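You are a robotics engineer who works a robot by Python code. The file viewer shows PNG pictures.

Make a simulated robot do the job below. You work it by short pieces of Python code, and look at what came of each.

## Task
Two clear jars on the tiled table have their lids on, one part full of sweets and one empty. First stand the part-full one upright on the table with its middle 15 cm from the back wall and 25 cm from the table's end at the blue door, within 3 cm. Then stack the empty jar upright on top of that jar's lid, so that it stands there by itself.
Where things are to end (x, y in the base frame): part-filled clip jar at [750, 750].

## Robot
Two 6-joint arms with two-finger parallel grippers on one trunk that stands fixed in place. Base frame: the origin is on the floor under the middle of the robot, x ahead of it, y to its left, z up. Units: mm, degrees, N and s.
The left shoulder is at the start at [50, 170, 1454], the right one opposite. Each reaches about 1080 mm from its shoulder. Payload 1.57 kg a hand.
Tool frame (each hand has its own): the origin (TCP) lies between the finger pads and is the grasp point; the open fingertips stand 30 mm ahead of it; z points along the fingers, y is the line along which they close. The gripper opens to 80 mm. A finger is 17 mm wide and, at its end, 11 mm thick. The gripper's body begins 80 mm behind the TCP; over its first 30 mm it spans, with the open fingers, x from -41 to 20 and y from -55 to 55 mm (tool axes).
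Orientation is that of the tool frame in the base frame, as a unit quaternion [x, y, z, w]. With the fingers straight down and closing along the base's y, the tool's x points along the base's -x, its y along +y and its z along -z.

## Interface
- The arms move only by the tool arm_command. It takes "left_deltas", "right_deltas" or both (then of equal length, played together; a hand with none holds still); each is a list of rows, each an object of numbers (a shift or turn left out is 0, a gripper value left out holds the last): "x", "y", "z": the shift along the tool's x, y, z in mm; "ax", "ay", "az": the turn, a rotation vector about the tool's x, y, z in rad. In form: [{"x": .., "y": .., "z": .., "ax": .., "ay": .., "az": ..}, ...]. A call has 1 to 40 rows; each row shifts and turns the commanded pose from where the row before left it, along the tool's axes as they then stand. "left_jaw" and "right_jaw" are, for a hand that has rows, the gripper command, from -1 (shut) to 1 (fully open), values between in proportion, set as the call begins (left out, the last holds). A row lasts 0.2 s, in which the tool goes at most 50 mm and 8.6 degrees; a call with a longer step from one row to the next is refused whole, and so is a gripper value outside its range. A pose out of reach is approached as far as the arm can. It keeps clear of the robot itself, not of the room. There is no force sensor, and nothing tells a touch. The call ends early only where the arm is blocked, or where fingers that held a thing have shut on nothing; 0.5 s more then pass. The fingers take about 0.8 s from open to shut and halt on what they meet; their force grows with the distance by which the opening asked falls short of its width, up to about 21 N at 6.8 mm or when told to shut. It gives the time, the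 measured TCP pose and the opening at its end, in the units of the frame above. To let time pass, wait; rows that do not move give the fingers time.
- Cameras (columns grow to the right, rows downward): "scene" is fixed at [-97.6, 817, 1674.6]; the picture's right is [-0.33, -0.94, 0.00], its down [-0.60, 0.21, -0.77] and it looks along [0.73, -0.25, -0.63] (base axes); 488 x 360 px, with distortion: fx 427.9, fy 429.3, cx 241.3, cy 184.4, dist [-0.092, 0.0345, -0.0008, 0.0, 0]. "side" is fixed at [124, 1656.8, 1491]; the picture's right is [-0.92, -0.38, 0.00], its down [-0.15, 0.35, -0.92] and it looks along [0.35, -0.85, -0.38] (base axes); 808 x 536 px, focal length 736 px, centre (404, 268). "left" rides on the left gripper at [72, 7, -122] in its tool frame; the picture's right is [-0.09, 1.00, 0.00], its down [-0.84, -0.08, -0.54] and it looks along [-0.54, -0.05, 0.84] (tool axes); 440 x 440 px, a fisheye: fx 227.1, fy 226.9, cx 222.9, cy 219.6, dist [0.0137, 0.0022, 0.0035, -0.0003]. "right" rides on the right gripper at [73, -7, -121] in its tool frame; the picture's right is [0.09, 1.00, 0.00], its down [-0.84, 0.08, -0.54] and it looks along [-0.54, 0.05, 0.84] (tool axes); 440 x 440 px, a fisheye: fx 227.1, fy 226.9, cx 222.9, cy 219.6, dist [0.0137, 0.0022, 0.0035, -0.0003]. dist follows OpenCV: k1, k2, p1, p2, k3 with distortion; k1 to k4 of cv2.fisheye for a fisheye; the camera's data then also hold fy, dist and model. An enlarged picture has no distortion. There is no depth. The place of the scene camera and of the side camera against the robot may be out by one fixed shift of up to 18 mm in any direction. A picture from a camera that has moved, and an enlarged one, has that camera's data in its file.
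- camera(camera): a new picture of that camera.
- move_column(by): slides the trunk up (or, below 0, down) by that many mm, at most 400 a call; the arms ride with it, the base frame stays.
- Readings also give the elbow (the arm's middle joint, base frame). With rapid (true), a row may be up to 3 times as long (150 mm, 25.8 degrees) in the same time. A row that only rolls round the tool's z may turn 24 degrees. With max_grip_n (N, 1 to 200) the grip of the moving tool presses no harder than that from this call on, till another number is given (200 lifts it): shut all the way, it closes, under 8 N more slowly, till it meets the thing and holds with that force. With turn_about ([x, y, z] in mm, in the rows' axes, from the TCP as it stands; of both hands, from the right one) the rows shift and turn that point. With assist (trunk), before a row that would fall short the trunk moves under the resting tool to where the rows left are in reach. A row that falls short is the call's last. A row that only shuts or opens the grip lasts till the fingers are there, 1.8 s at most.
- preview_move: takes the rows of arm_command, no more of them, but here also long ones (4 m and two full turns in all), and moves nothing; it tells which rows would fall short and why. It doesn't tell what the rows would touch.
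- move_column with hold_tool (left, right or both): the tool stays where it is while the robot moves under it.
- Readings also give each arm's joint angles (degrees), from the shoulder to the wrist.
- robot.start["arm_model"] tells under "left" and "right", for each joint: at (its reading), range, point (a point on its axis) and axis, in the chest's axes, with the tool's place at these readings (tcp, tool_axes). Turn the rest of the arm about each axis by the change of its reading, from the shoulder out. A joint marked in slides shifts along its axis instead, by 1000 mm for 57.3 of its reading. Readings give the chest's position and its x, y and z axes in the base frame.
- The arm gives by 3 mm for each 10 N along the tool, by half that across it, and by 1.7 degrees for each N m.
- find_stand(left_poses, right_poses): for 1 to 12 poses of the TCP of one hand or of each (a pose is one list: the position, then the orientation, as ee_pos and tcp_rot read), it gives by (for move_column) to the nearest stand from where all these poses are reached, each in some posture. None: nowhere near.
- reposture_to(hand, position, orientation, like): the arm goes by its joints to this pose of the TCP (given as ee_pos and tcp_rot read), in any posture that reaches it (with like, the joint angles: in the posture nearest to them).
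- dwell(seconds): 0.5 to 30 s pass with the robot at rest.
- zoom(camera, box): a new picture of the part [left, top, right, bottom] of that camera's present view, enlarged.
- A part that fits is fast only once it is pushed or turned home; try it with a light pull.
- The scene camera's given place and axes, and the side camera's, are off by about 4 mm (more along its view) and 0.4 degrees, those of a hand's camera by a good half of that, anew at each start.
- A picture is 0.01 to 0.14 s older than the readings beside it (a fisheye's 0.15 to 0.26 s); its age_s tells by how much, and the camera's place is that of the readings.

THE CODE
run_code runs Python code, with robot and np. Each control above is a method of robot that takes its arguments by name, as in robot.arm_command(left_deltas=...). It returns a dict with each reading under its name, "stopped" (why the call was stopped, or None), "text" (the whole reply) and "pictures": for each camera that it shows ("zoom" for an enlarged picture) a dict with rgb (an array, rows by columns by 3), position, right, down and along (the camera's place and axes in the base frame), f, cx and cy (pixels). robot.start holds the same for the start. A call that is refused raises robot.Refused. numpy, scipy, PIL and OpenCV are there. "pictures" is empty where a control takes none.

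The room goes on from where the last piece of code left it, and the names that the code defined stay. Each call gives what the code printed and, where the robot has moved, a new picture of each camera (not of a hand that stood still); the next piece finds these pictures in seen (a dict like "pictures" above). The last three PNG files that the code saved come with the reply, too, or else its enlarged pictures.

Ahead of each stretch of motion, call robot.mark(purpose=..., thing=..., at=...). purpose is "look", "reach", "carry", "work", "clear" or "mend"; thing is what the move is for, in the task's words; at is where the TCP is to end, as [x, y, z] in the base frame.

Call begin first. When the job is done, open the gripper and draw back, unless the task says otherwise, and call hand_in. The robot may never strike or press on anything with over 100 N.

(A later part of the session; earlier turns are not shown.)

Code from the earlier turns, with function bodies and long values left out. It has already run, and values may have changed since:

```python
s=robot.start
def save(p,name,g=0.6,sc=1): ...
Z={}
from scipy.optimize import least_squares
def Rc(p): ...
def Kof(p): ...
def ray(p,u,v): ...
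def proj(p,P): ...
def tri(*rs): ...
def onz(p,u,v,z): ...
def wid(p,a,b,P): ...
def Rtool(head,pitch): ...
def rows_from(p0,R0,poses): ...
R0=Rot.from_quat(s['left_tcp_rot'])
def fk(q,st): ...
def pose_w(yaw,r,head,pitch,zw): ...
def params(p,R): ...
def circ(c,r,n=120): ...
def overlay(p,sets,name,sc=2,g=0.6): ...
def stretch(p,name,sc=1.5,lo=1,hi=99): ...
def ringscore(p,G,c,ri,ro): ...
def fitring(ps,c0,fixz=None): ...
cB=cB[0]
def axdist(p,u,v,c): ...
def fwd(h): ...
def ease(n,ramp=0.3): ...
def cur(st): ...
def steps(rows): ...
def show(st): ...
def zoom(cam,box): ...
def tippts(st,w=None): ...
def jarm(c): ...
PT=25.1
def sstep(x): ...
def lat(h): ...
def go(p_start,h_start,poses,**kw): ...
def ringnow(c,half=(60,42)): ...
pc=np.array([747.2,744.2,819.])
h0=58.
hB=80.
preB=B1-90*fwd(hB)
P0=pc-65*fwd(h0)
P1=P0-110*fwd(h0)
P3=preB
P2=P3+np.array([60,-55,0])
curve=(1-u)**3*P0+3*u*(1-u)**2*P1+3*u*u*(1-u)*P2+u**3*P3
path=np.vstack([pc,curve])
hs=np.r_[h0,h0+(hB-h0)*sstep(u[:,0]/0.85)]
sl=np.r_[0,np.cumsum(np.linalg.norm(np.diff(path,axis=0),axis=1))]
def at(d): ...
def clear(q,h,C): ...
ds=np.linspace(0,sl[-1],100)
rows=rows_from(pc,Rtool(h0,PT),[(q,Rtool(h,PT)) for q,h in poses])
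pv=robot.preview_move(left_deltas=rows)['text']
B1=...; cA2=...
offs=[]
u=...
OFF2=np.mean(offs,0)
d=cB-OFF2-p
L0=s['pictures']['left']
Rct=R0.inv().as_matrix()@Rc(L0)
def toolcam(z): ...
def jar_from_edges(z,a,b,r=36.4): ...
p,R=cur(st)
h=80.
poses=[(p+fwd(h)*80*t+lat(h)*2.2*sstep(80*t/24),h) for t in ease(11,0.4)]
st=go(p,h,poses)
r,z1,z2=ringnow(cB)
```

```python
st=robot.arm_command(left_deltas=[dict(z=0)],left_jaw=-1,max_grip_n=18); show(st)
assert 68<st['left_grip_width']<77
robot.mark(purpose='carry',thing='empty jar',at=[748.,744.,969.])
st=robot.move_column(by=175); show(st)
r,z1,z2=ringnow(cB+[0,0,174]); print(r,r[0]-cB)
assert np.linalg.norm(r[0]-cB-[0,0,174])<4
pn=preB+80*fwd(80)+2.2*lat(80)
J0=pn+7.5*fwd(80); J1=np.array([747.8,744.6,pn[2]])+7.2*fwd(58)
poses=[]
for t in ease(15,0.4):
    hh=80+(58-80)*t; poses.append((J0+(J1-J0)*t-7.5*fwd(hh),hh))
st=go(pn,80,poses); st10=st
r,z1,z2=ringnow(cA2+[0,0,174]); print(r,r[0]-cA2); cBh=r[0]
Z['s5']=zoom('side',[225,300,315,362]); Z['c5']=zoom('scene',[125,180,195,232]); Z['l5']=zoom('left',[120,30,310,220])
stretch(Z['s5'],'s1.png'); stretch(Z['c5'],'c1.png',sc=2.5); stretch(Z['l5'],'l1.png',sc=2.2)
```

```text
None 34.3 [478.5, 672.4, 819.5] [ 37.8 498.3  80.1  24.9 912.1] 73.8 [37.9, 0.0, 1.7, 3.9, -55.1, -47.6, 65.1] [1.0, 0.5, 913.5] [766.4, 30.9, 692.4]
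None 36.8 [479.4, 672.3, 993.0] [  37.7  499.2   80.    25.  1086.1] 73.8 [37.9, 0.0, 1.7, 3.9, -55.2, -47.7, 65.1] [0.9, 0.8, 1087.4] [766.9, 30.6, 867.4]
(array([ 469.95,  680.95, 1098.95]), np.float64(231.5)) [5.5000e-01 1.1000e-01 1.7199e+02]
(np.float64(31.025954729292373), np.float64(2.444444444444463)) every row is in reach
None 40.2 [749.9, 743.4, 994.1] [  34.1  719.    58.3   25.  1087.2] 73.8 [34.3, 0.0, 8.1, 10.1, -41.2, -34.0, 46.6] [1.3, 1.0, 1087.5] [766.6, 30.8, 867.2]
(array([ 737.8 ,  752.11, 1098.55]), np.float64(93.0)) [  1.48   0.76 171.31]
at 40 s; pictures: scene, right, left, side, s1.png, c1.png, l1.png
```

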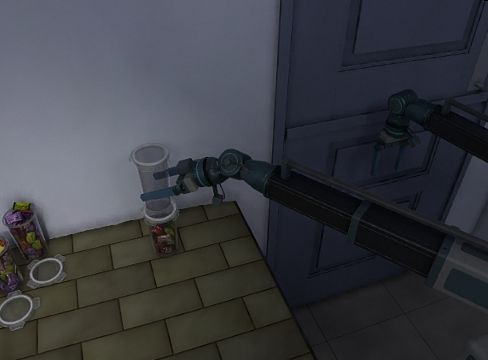

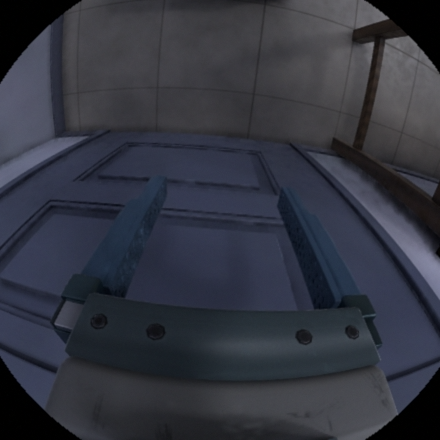

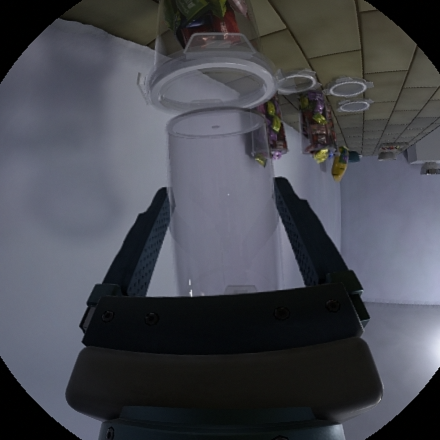

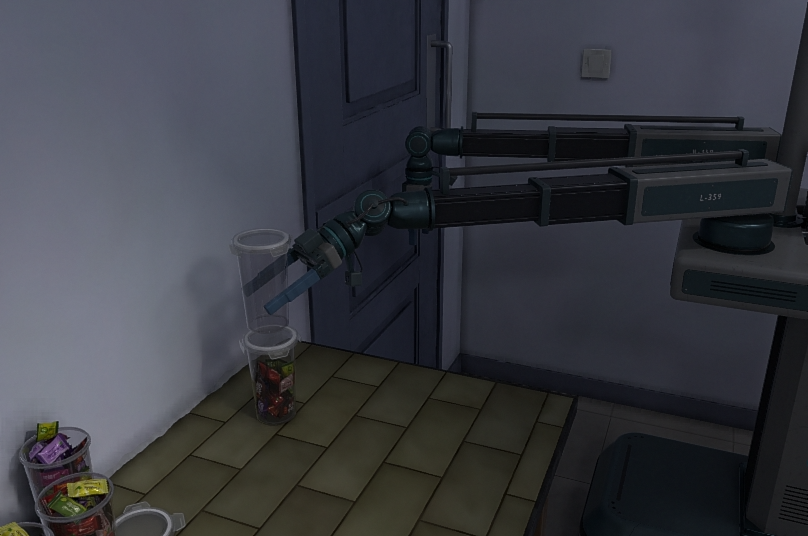

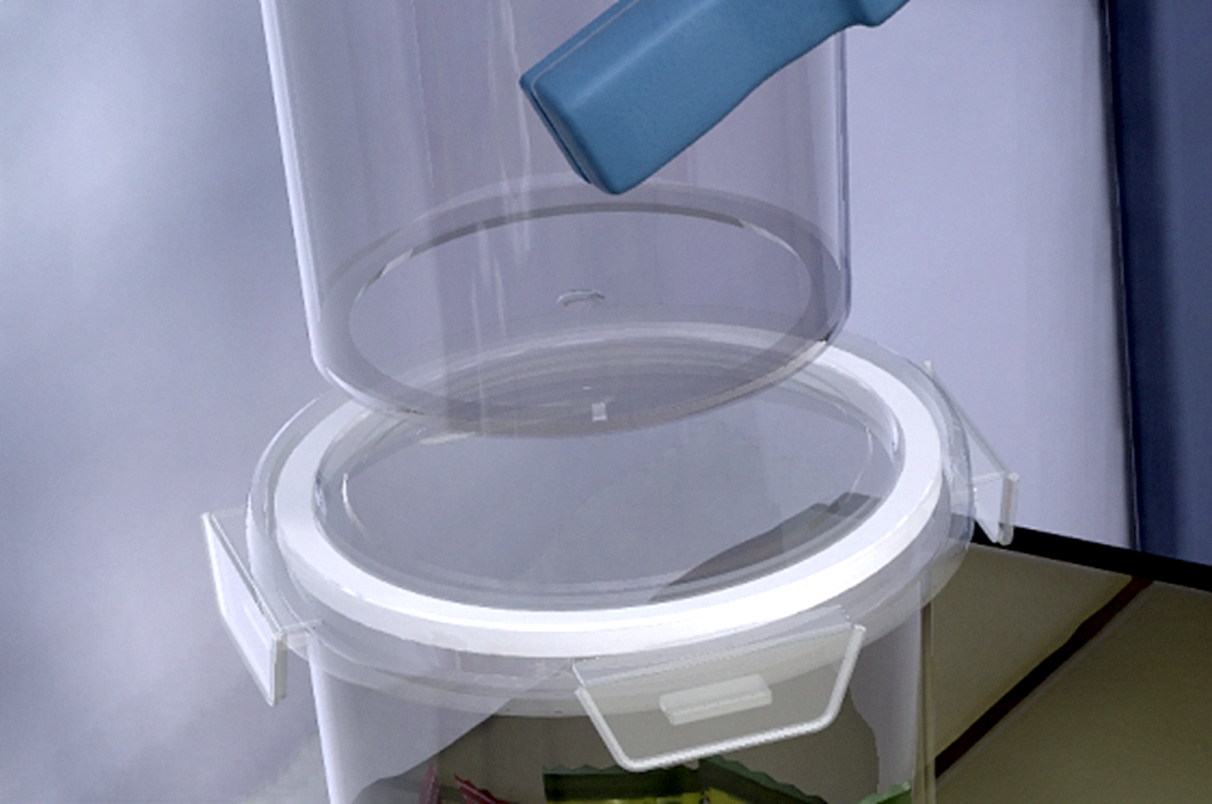

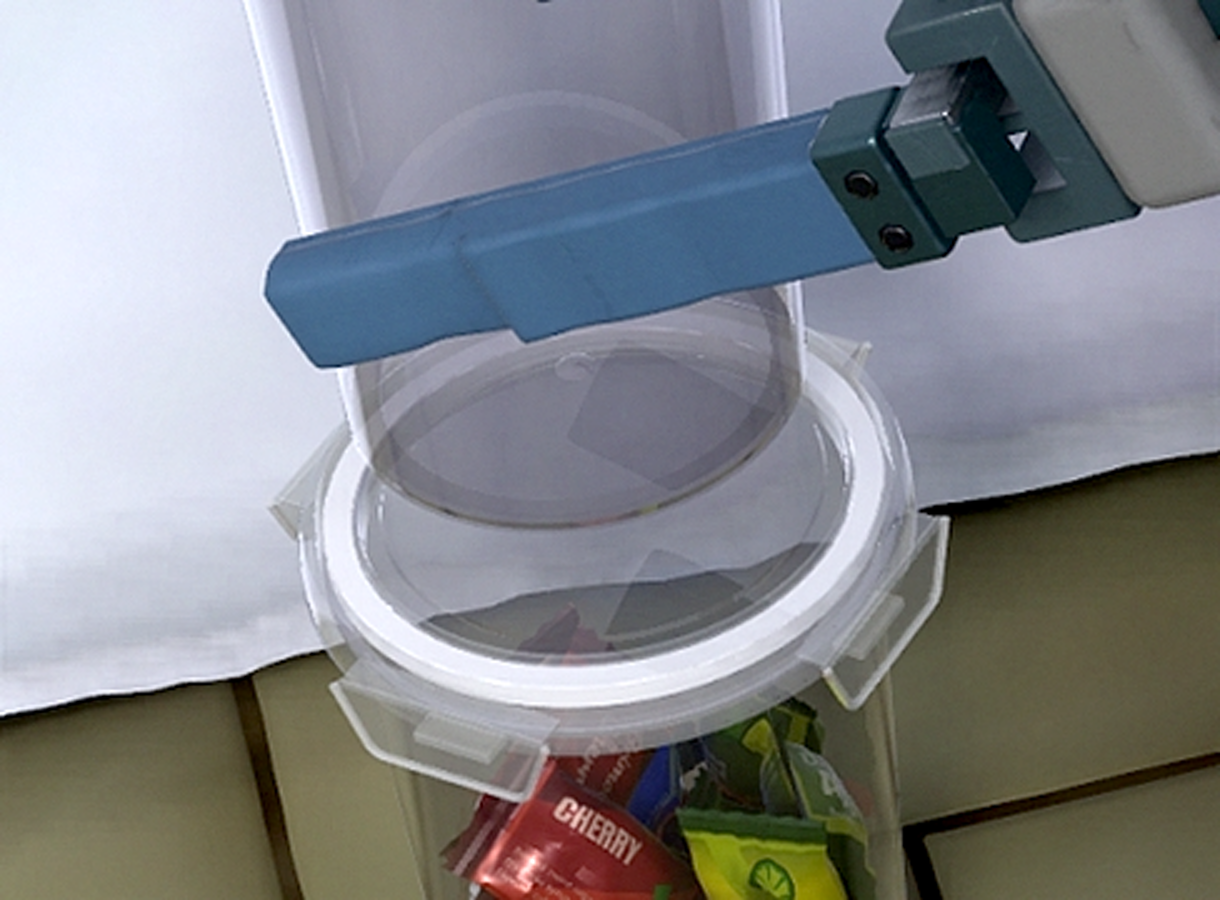

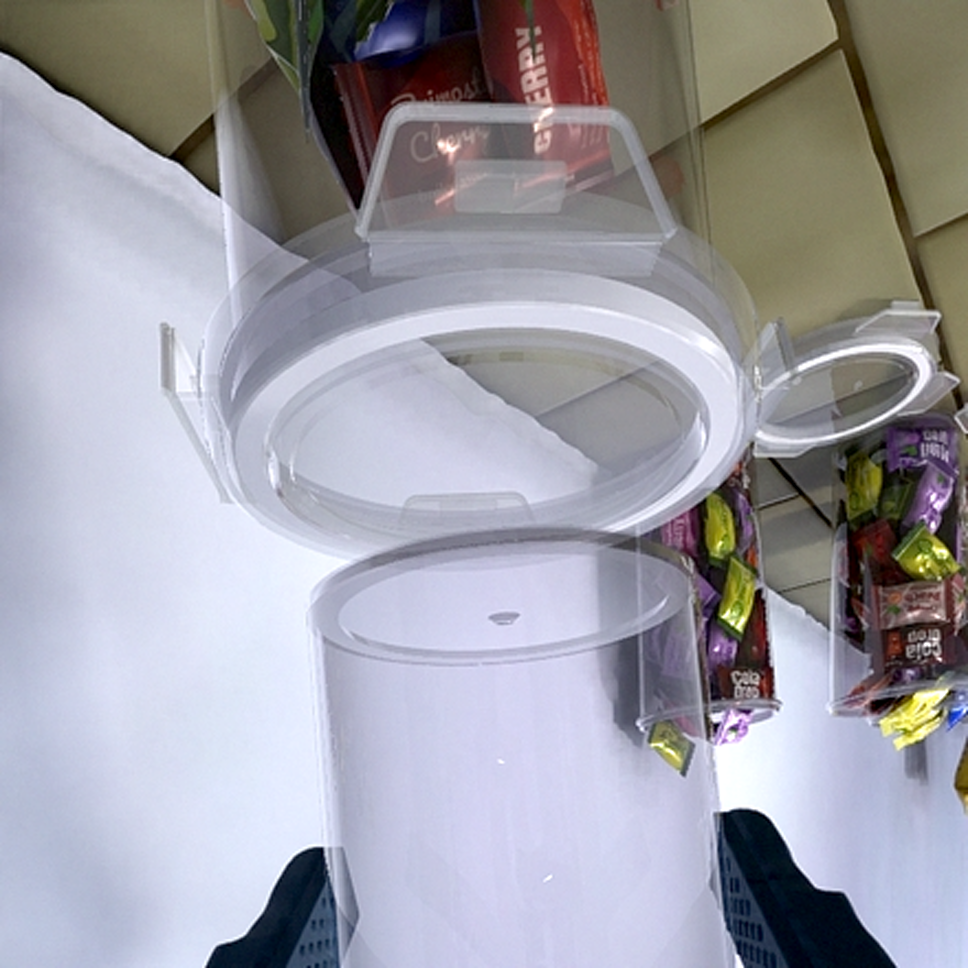

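```python
X,e=tri(ray(Z['s5'],581/1.5,299/1.5),ray(Z['c5'],574/2.5,368/2.5)); print(X,e,X-cA2, X-cBh)
print('at rest dot-ring',np.array([469.3,681.3,780.1])-cB)
print(fitring([Z['s5'],Z['c5']],cA2))
q=toolcam(Z['l5'])
# lid centre and jar base in the hand's level axes
def fitc(q,pts,r,c0,sc=2.2):
    def res(c): return [np.linalg.norm(onz(q,u/sc,v/sc,c[2])[:2]-c[:2])-r for u,v in pts]
    o=least_squares(res,c0); return o.x.round(1),o.fun.round(1)
print(fitc(q,[(231,450),(300,362),(400,316),(500,302),(600,311),(700,358),(742,425),(260,508)],41.5,[7,0,-80]))
print(jar_from_edges(Z['l5'],(307,610),(698,577),r=33.6),jar_from_edges(Z['l5'],(231,450),(742,420),r=41.5))
```

```text
[737.5 752.6 952.7] [np.float64(1.1), np.float64(1.1)] [ 1.18  1.25 25.46] [  -0.3     0.49 -145.85]
at rest dot-ring [-1.0000e-01  4.6000e-01 -1.4686e+02]
(array([736.19, 751.48, 927.24]), np.float64(142.7))
(array([  6.4,  -0.8, -79.3]), array([-0. , -0.6,  0.4,  0.5,  0.2, -0.8,  0.3,  0.1]))
[ 8.52365929 -0.27435059] [ 6.27325107 -0.60202968]
at 40 s; pictures: none, as the robot has not moved
```

```python
p,R=cur(st)
robot.mark(purpose='carry',thing='empty jar',at=[748.,742.,970.])
st=go(p,58,[(p-1.6*fwd(58),58)])
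r0,_,_=ringnow(cBh); print(r0)
st=robot.move_column(by=-24); show(st)
r,z1,z2=ringnow(cA2+[0,0,149]); print(r,r[0]-cA2,r[0]-r0[0]); cBs=r[0]
Z['s6']=zoom('side',[225,300,315,362]); Z['c6']=zoom('scene',[125,180,195,232]); Z['l6']=zoom('left',[135,45,295,205])
stretch(Z['s6'],'s1.png'); stretch(Z['c6'],'c1.png',sc=2.5); stretch(Z['l6'],'l1.png',sc=2.2)
```

```text
(np.float64(1.5999999999999424), np.float64(0.0)) every row is in reach
None 40.6 [747.7, 742.3, 993.9] [  34.1  716.6   58.3   25.  1087. ] 73.8 [34.2, 0.0, 8.0, 10.0, -41.3, -34.0, 46.8] [1.2, 1.0, 1087.5] [766.6, 30.8, 867.3]
(array([ 736.78,  751.19, 1098.7 ]), np.float64(91.0))
None 41.4 [747.6, 742.5, 971.9] [  34.2  715.4   58.    24.6 1063.3] 73.8 [34.2, 0.0, 8.0, 10.0, -41.6, -33.8, 46.9] [1.4, 0.1, 1064.1] [766.9, 29.8, 843.5]
(array([ 736.16,  750.55, 1077.95]), np.float64(96.7)) [ -0.16  -0.8  150.71] [ -0.62  -0.64 -20.75]
at 41 s; pictures: scene, right, left, side, s1.png, c1.png, l1.png
```

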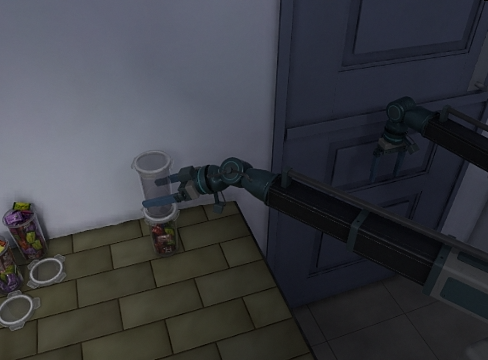

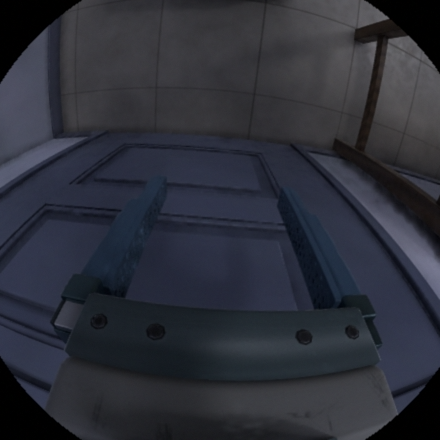

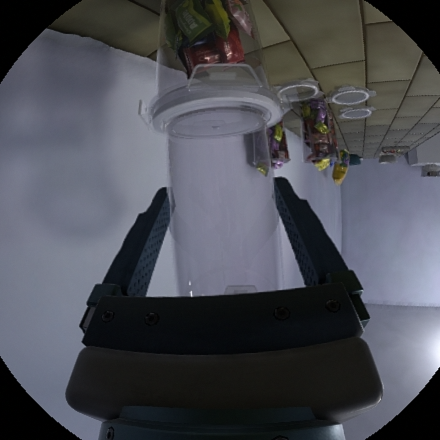

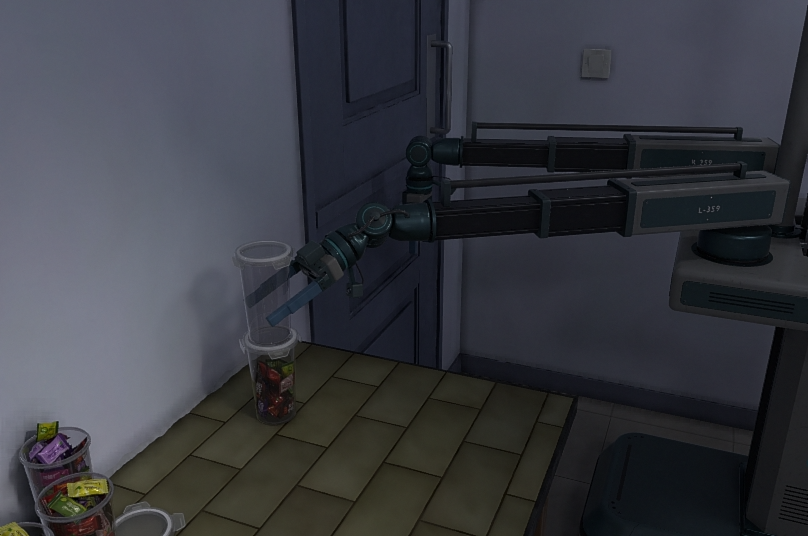

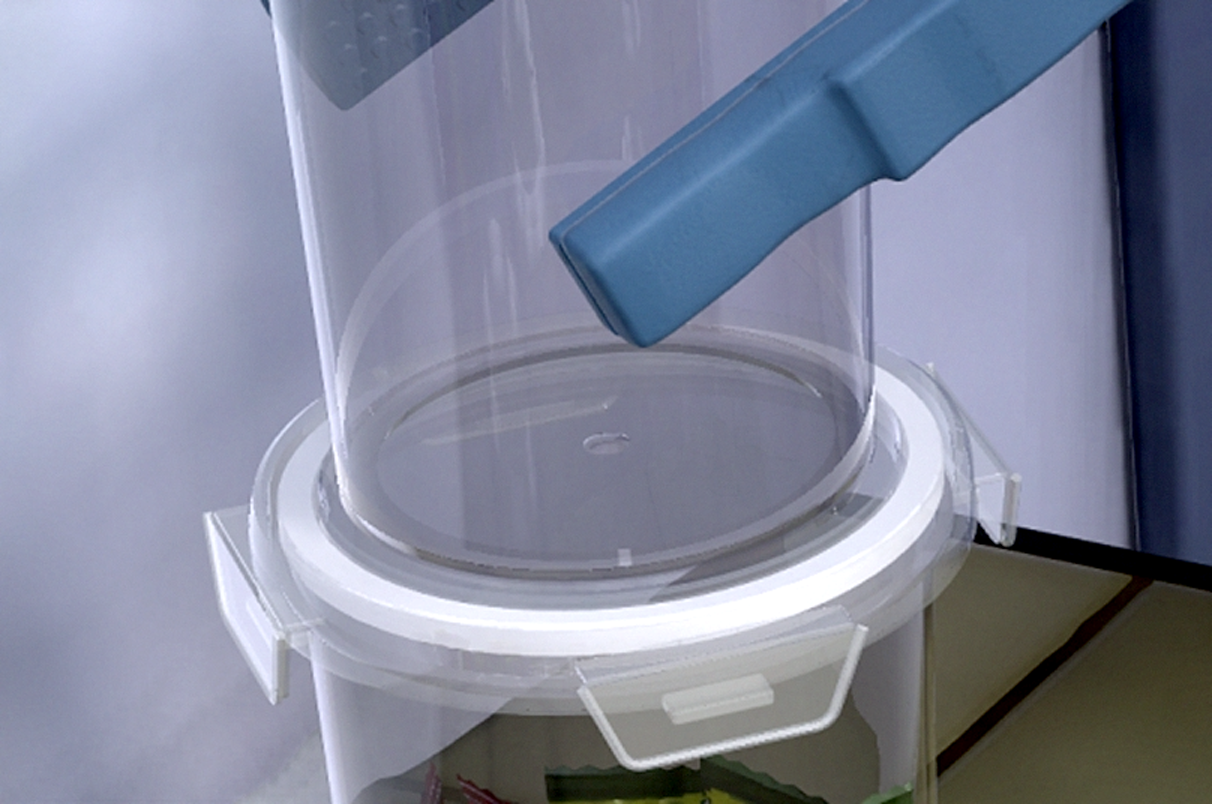

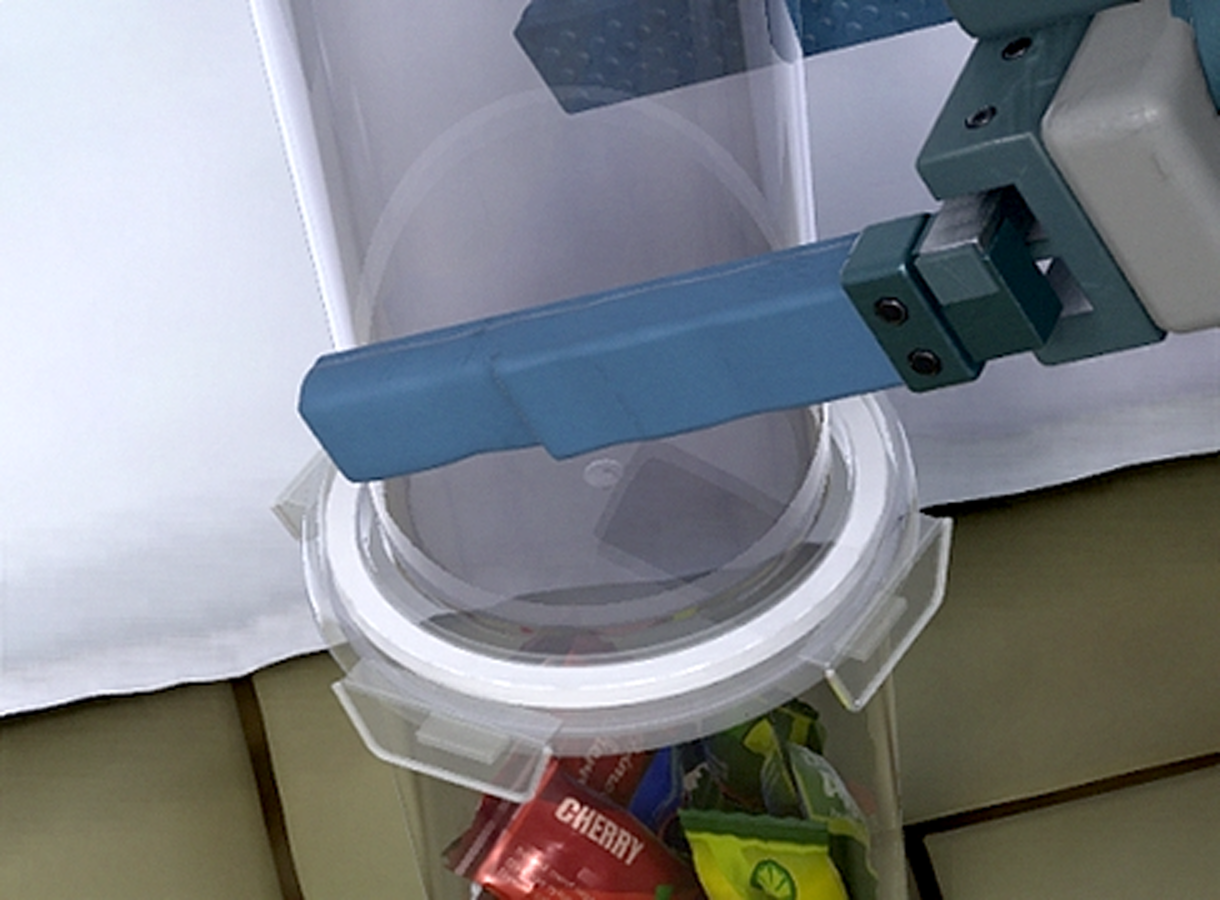

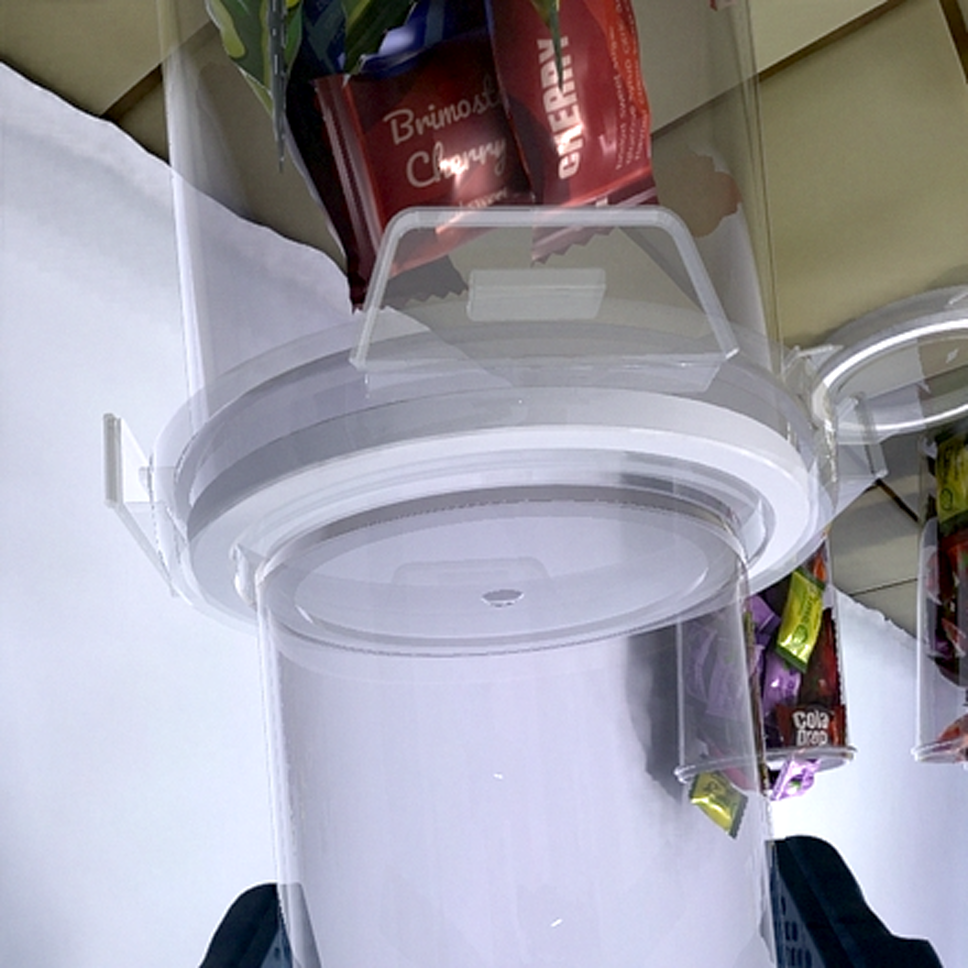

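```python
p,R=cur(st); end=p-160*fwd(58)
robot.mark(purpose='clear',thing='empty jar',at=[float(v) for v in end])
st=robot.arm_command(left_deltas=[dict(z=0)],left_jaw=1); show(st)
r,z1,z2=ringnow(cBs); print(r,r[0]-cA2)
if st['left_grip_width']>79 and np.linalg.norm(r[0]-cBs)<2.5:
    st=go(p,58,[(p+(end-p)*t,58) for t in ease(12,0.45)])
    r,z1,z2=ringnow(cBs); print('top',r,r[0]-cA2)
    r2,z1,z2=ringnow(cA2); print('bottom',r2,r2[0]-cA2)
save(zoom('side',[190,230,350,435]),'s1.png',sc=1.5,g=0.55); save(zoom('scene',[0,140,260,345]),'c1.png',sc=2,g=0.55)
```

```text
None 42.5 [748.0, 743.4, 969.0] [  34.3  717.2   58.1   25.1 1062.3] 79.9 [34.3, 0.0, 8.0, 10.0, -41.0, -34.0, 46.4] [1.8, -0.5, 1062.4] [766.8, 31.9, 842.5]
(array([ 736.34,  751.41, 1078.25]), np.float64(98.4)) [2.0000e-02 6.0000e-02 1.5101e+02]
(np.float64(24.13407821229059), np.float64(0.0)) every row is in reach
None 45.4 [664.2, 605.0, 969.2] [  27.5  574.1   58.2   25.2 1062.8] 79.9 [27.7, 0.0, 4.0, 5.9, -47.4, -38.6, 54.4] [1.6, -0.7, 1062.5] [766.8, 31.7, 842.7]
top (array([ 736.31,  751.37, 1078.24]), np.float64(96.0)) [-1.00e-02  2.00e-02  1.51e+02]
bottom (array([736.3 , 751.25, 927.38]), np.float64(129.5)) [-0.02 -0.1   0.14]
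at 45 s; pictures: scene, left, side, s1.png, c1.png
```

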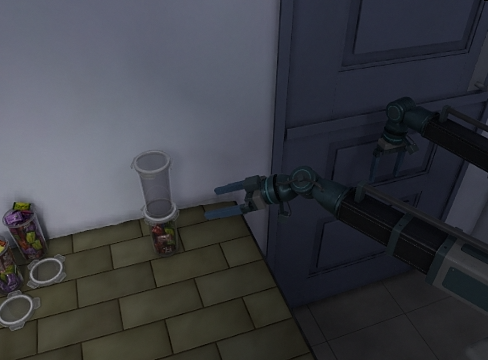

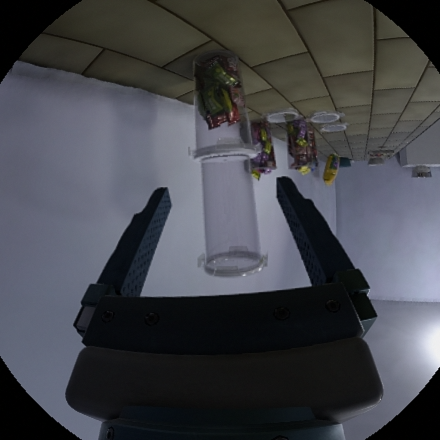

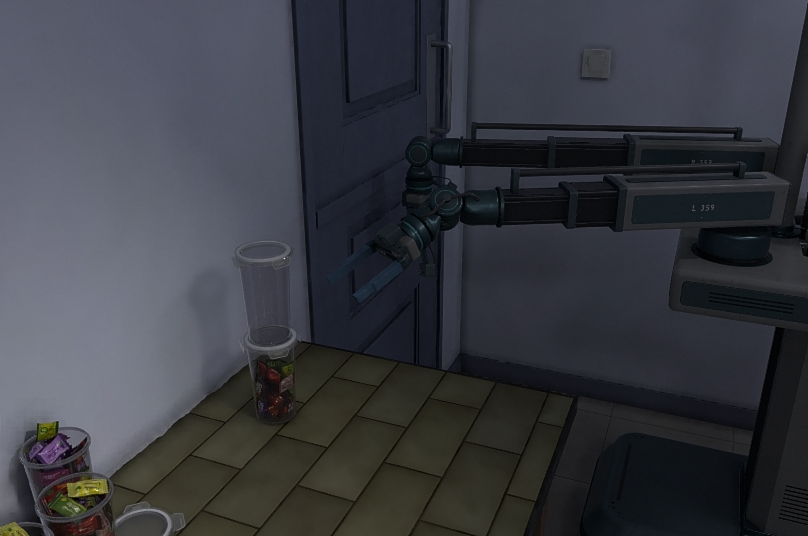

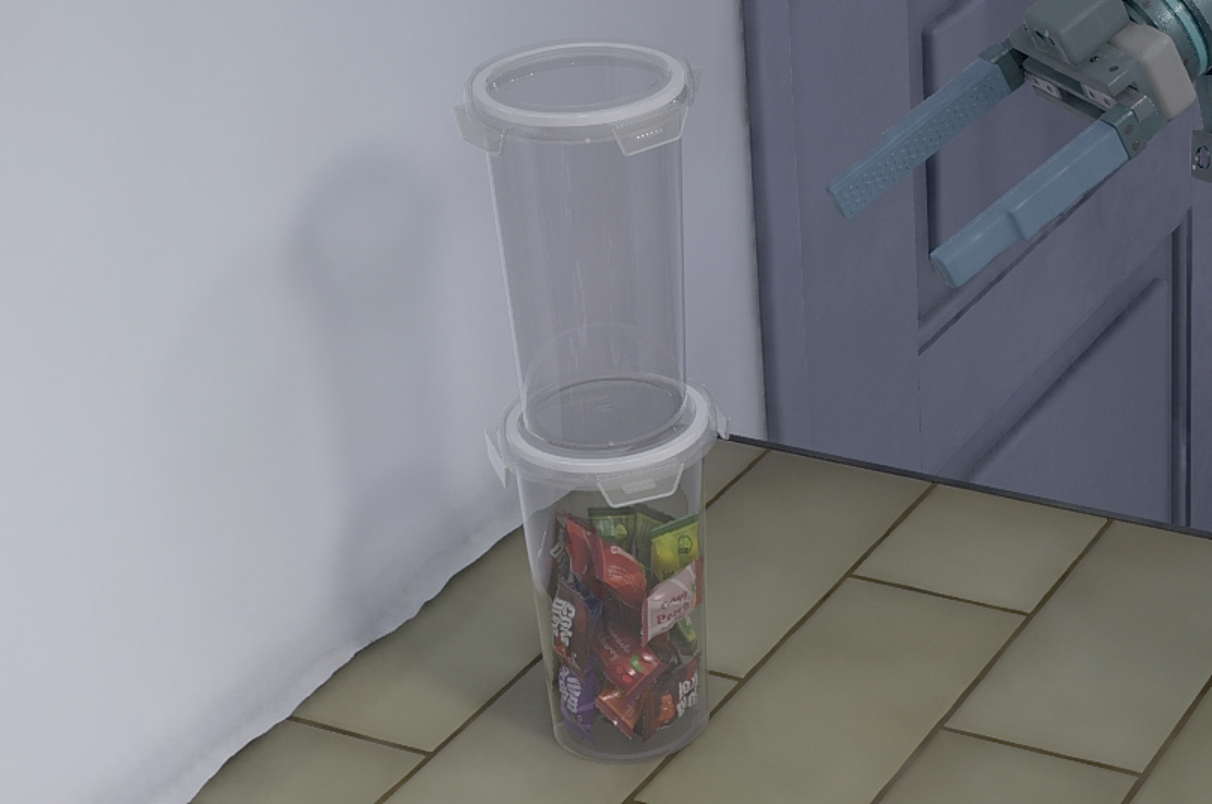

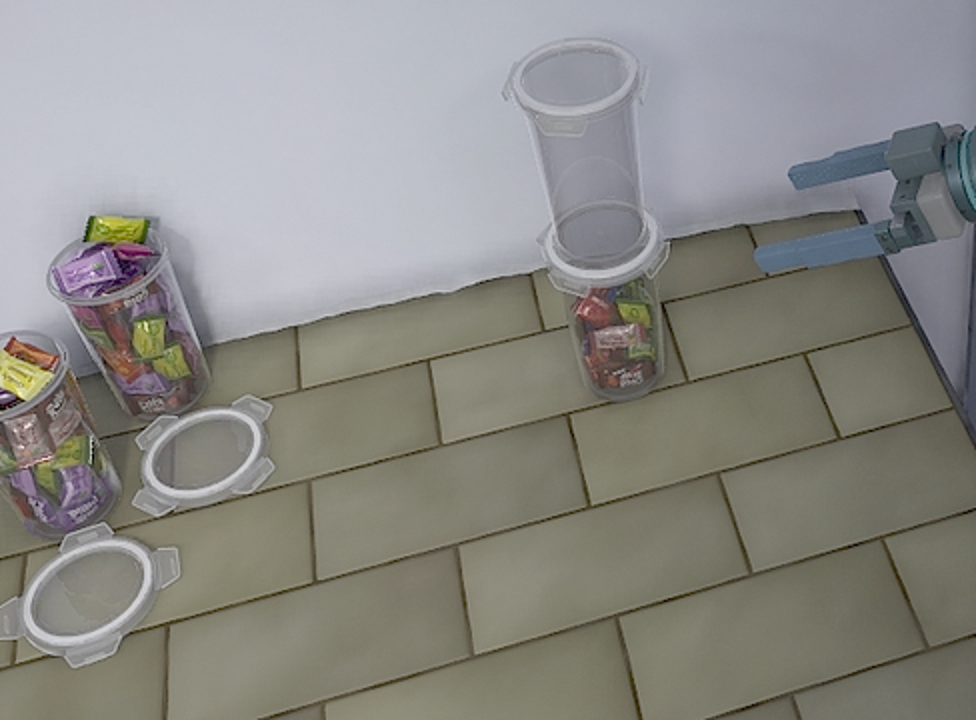

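Request:
hand_in()

```text
Handed in.
```

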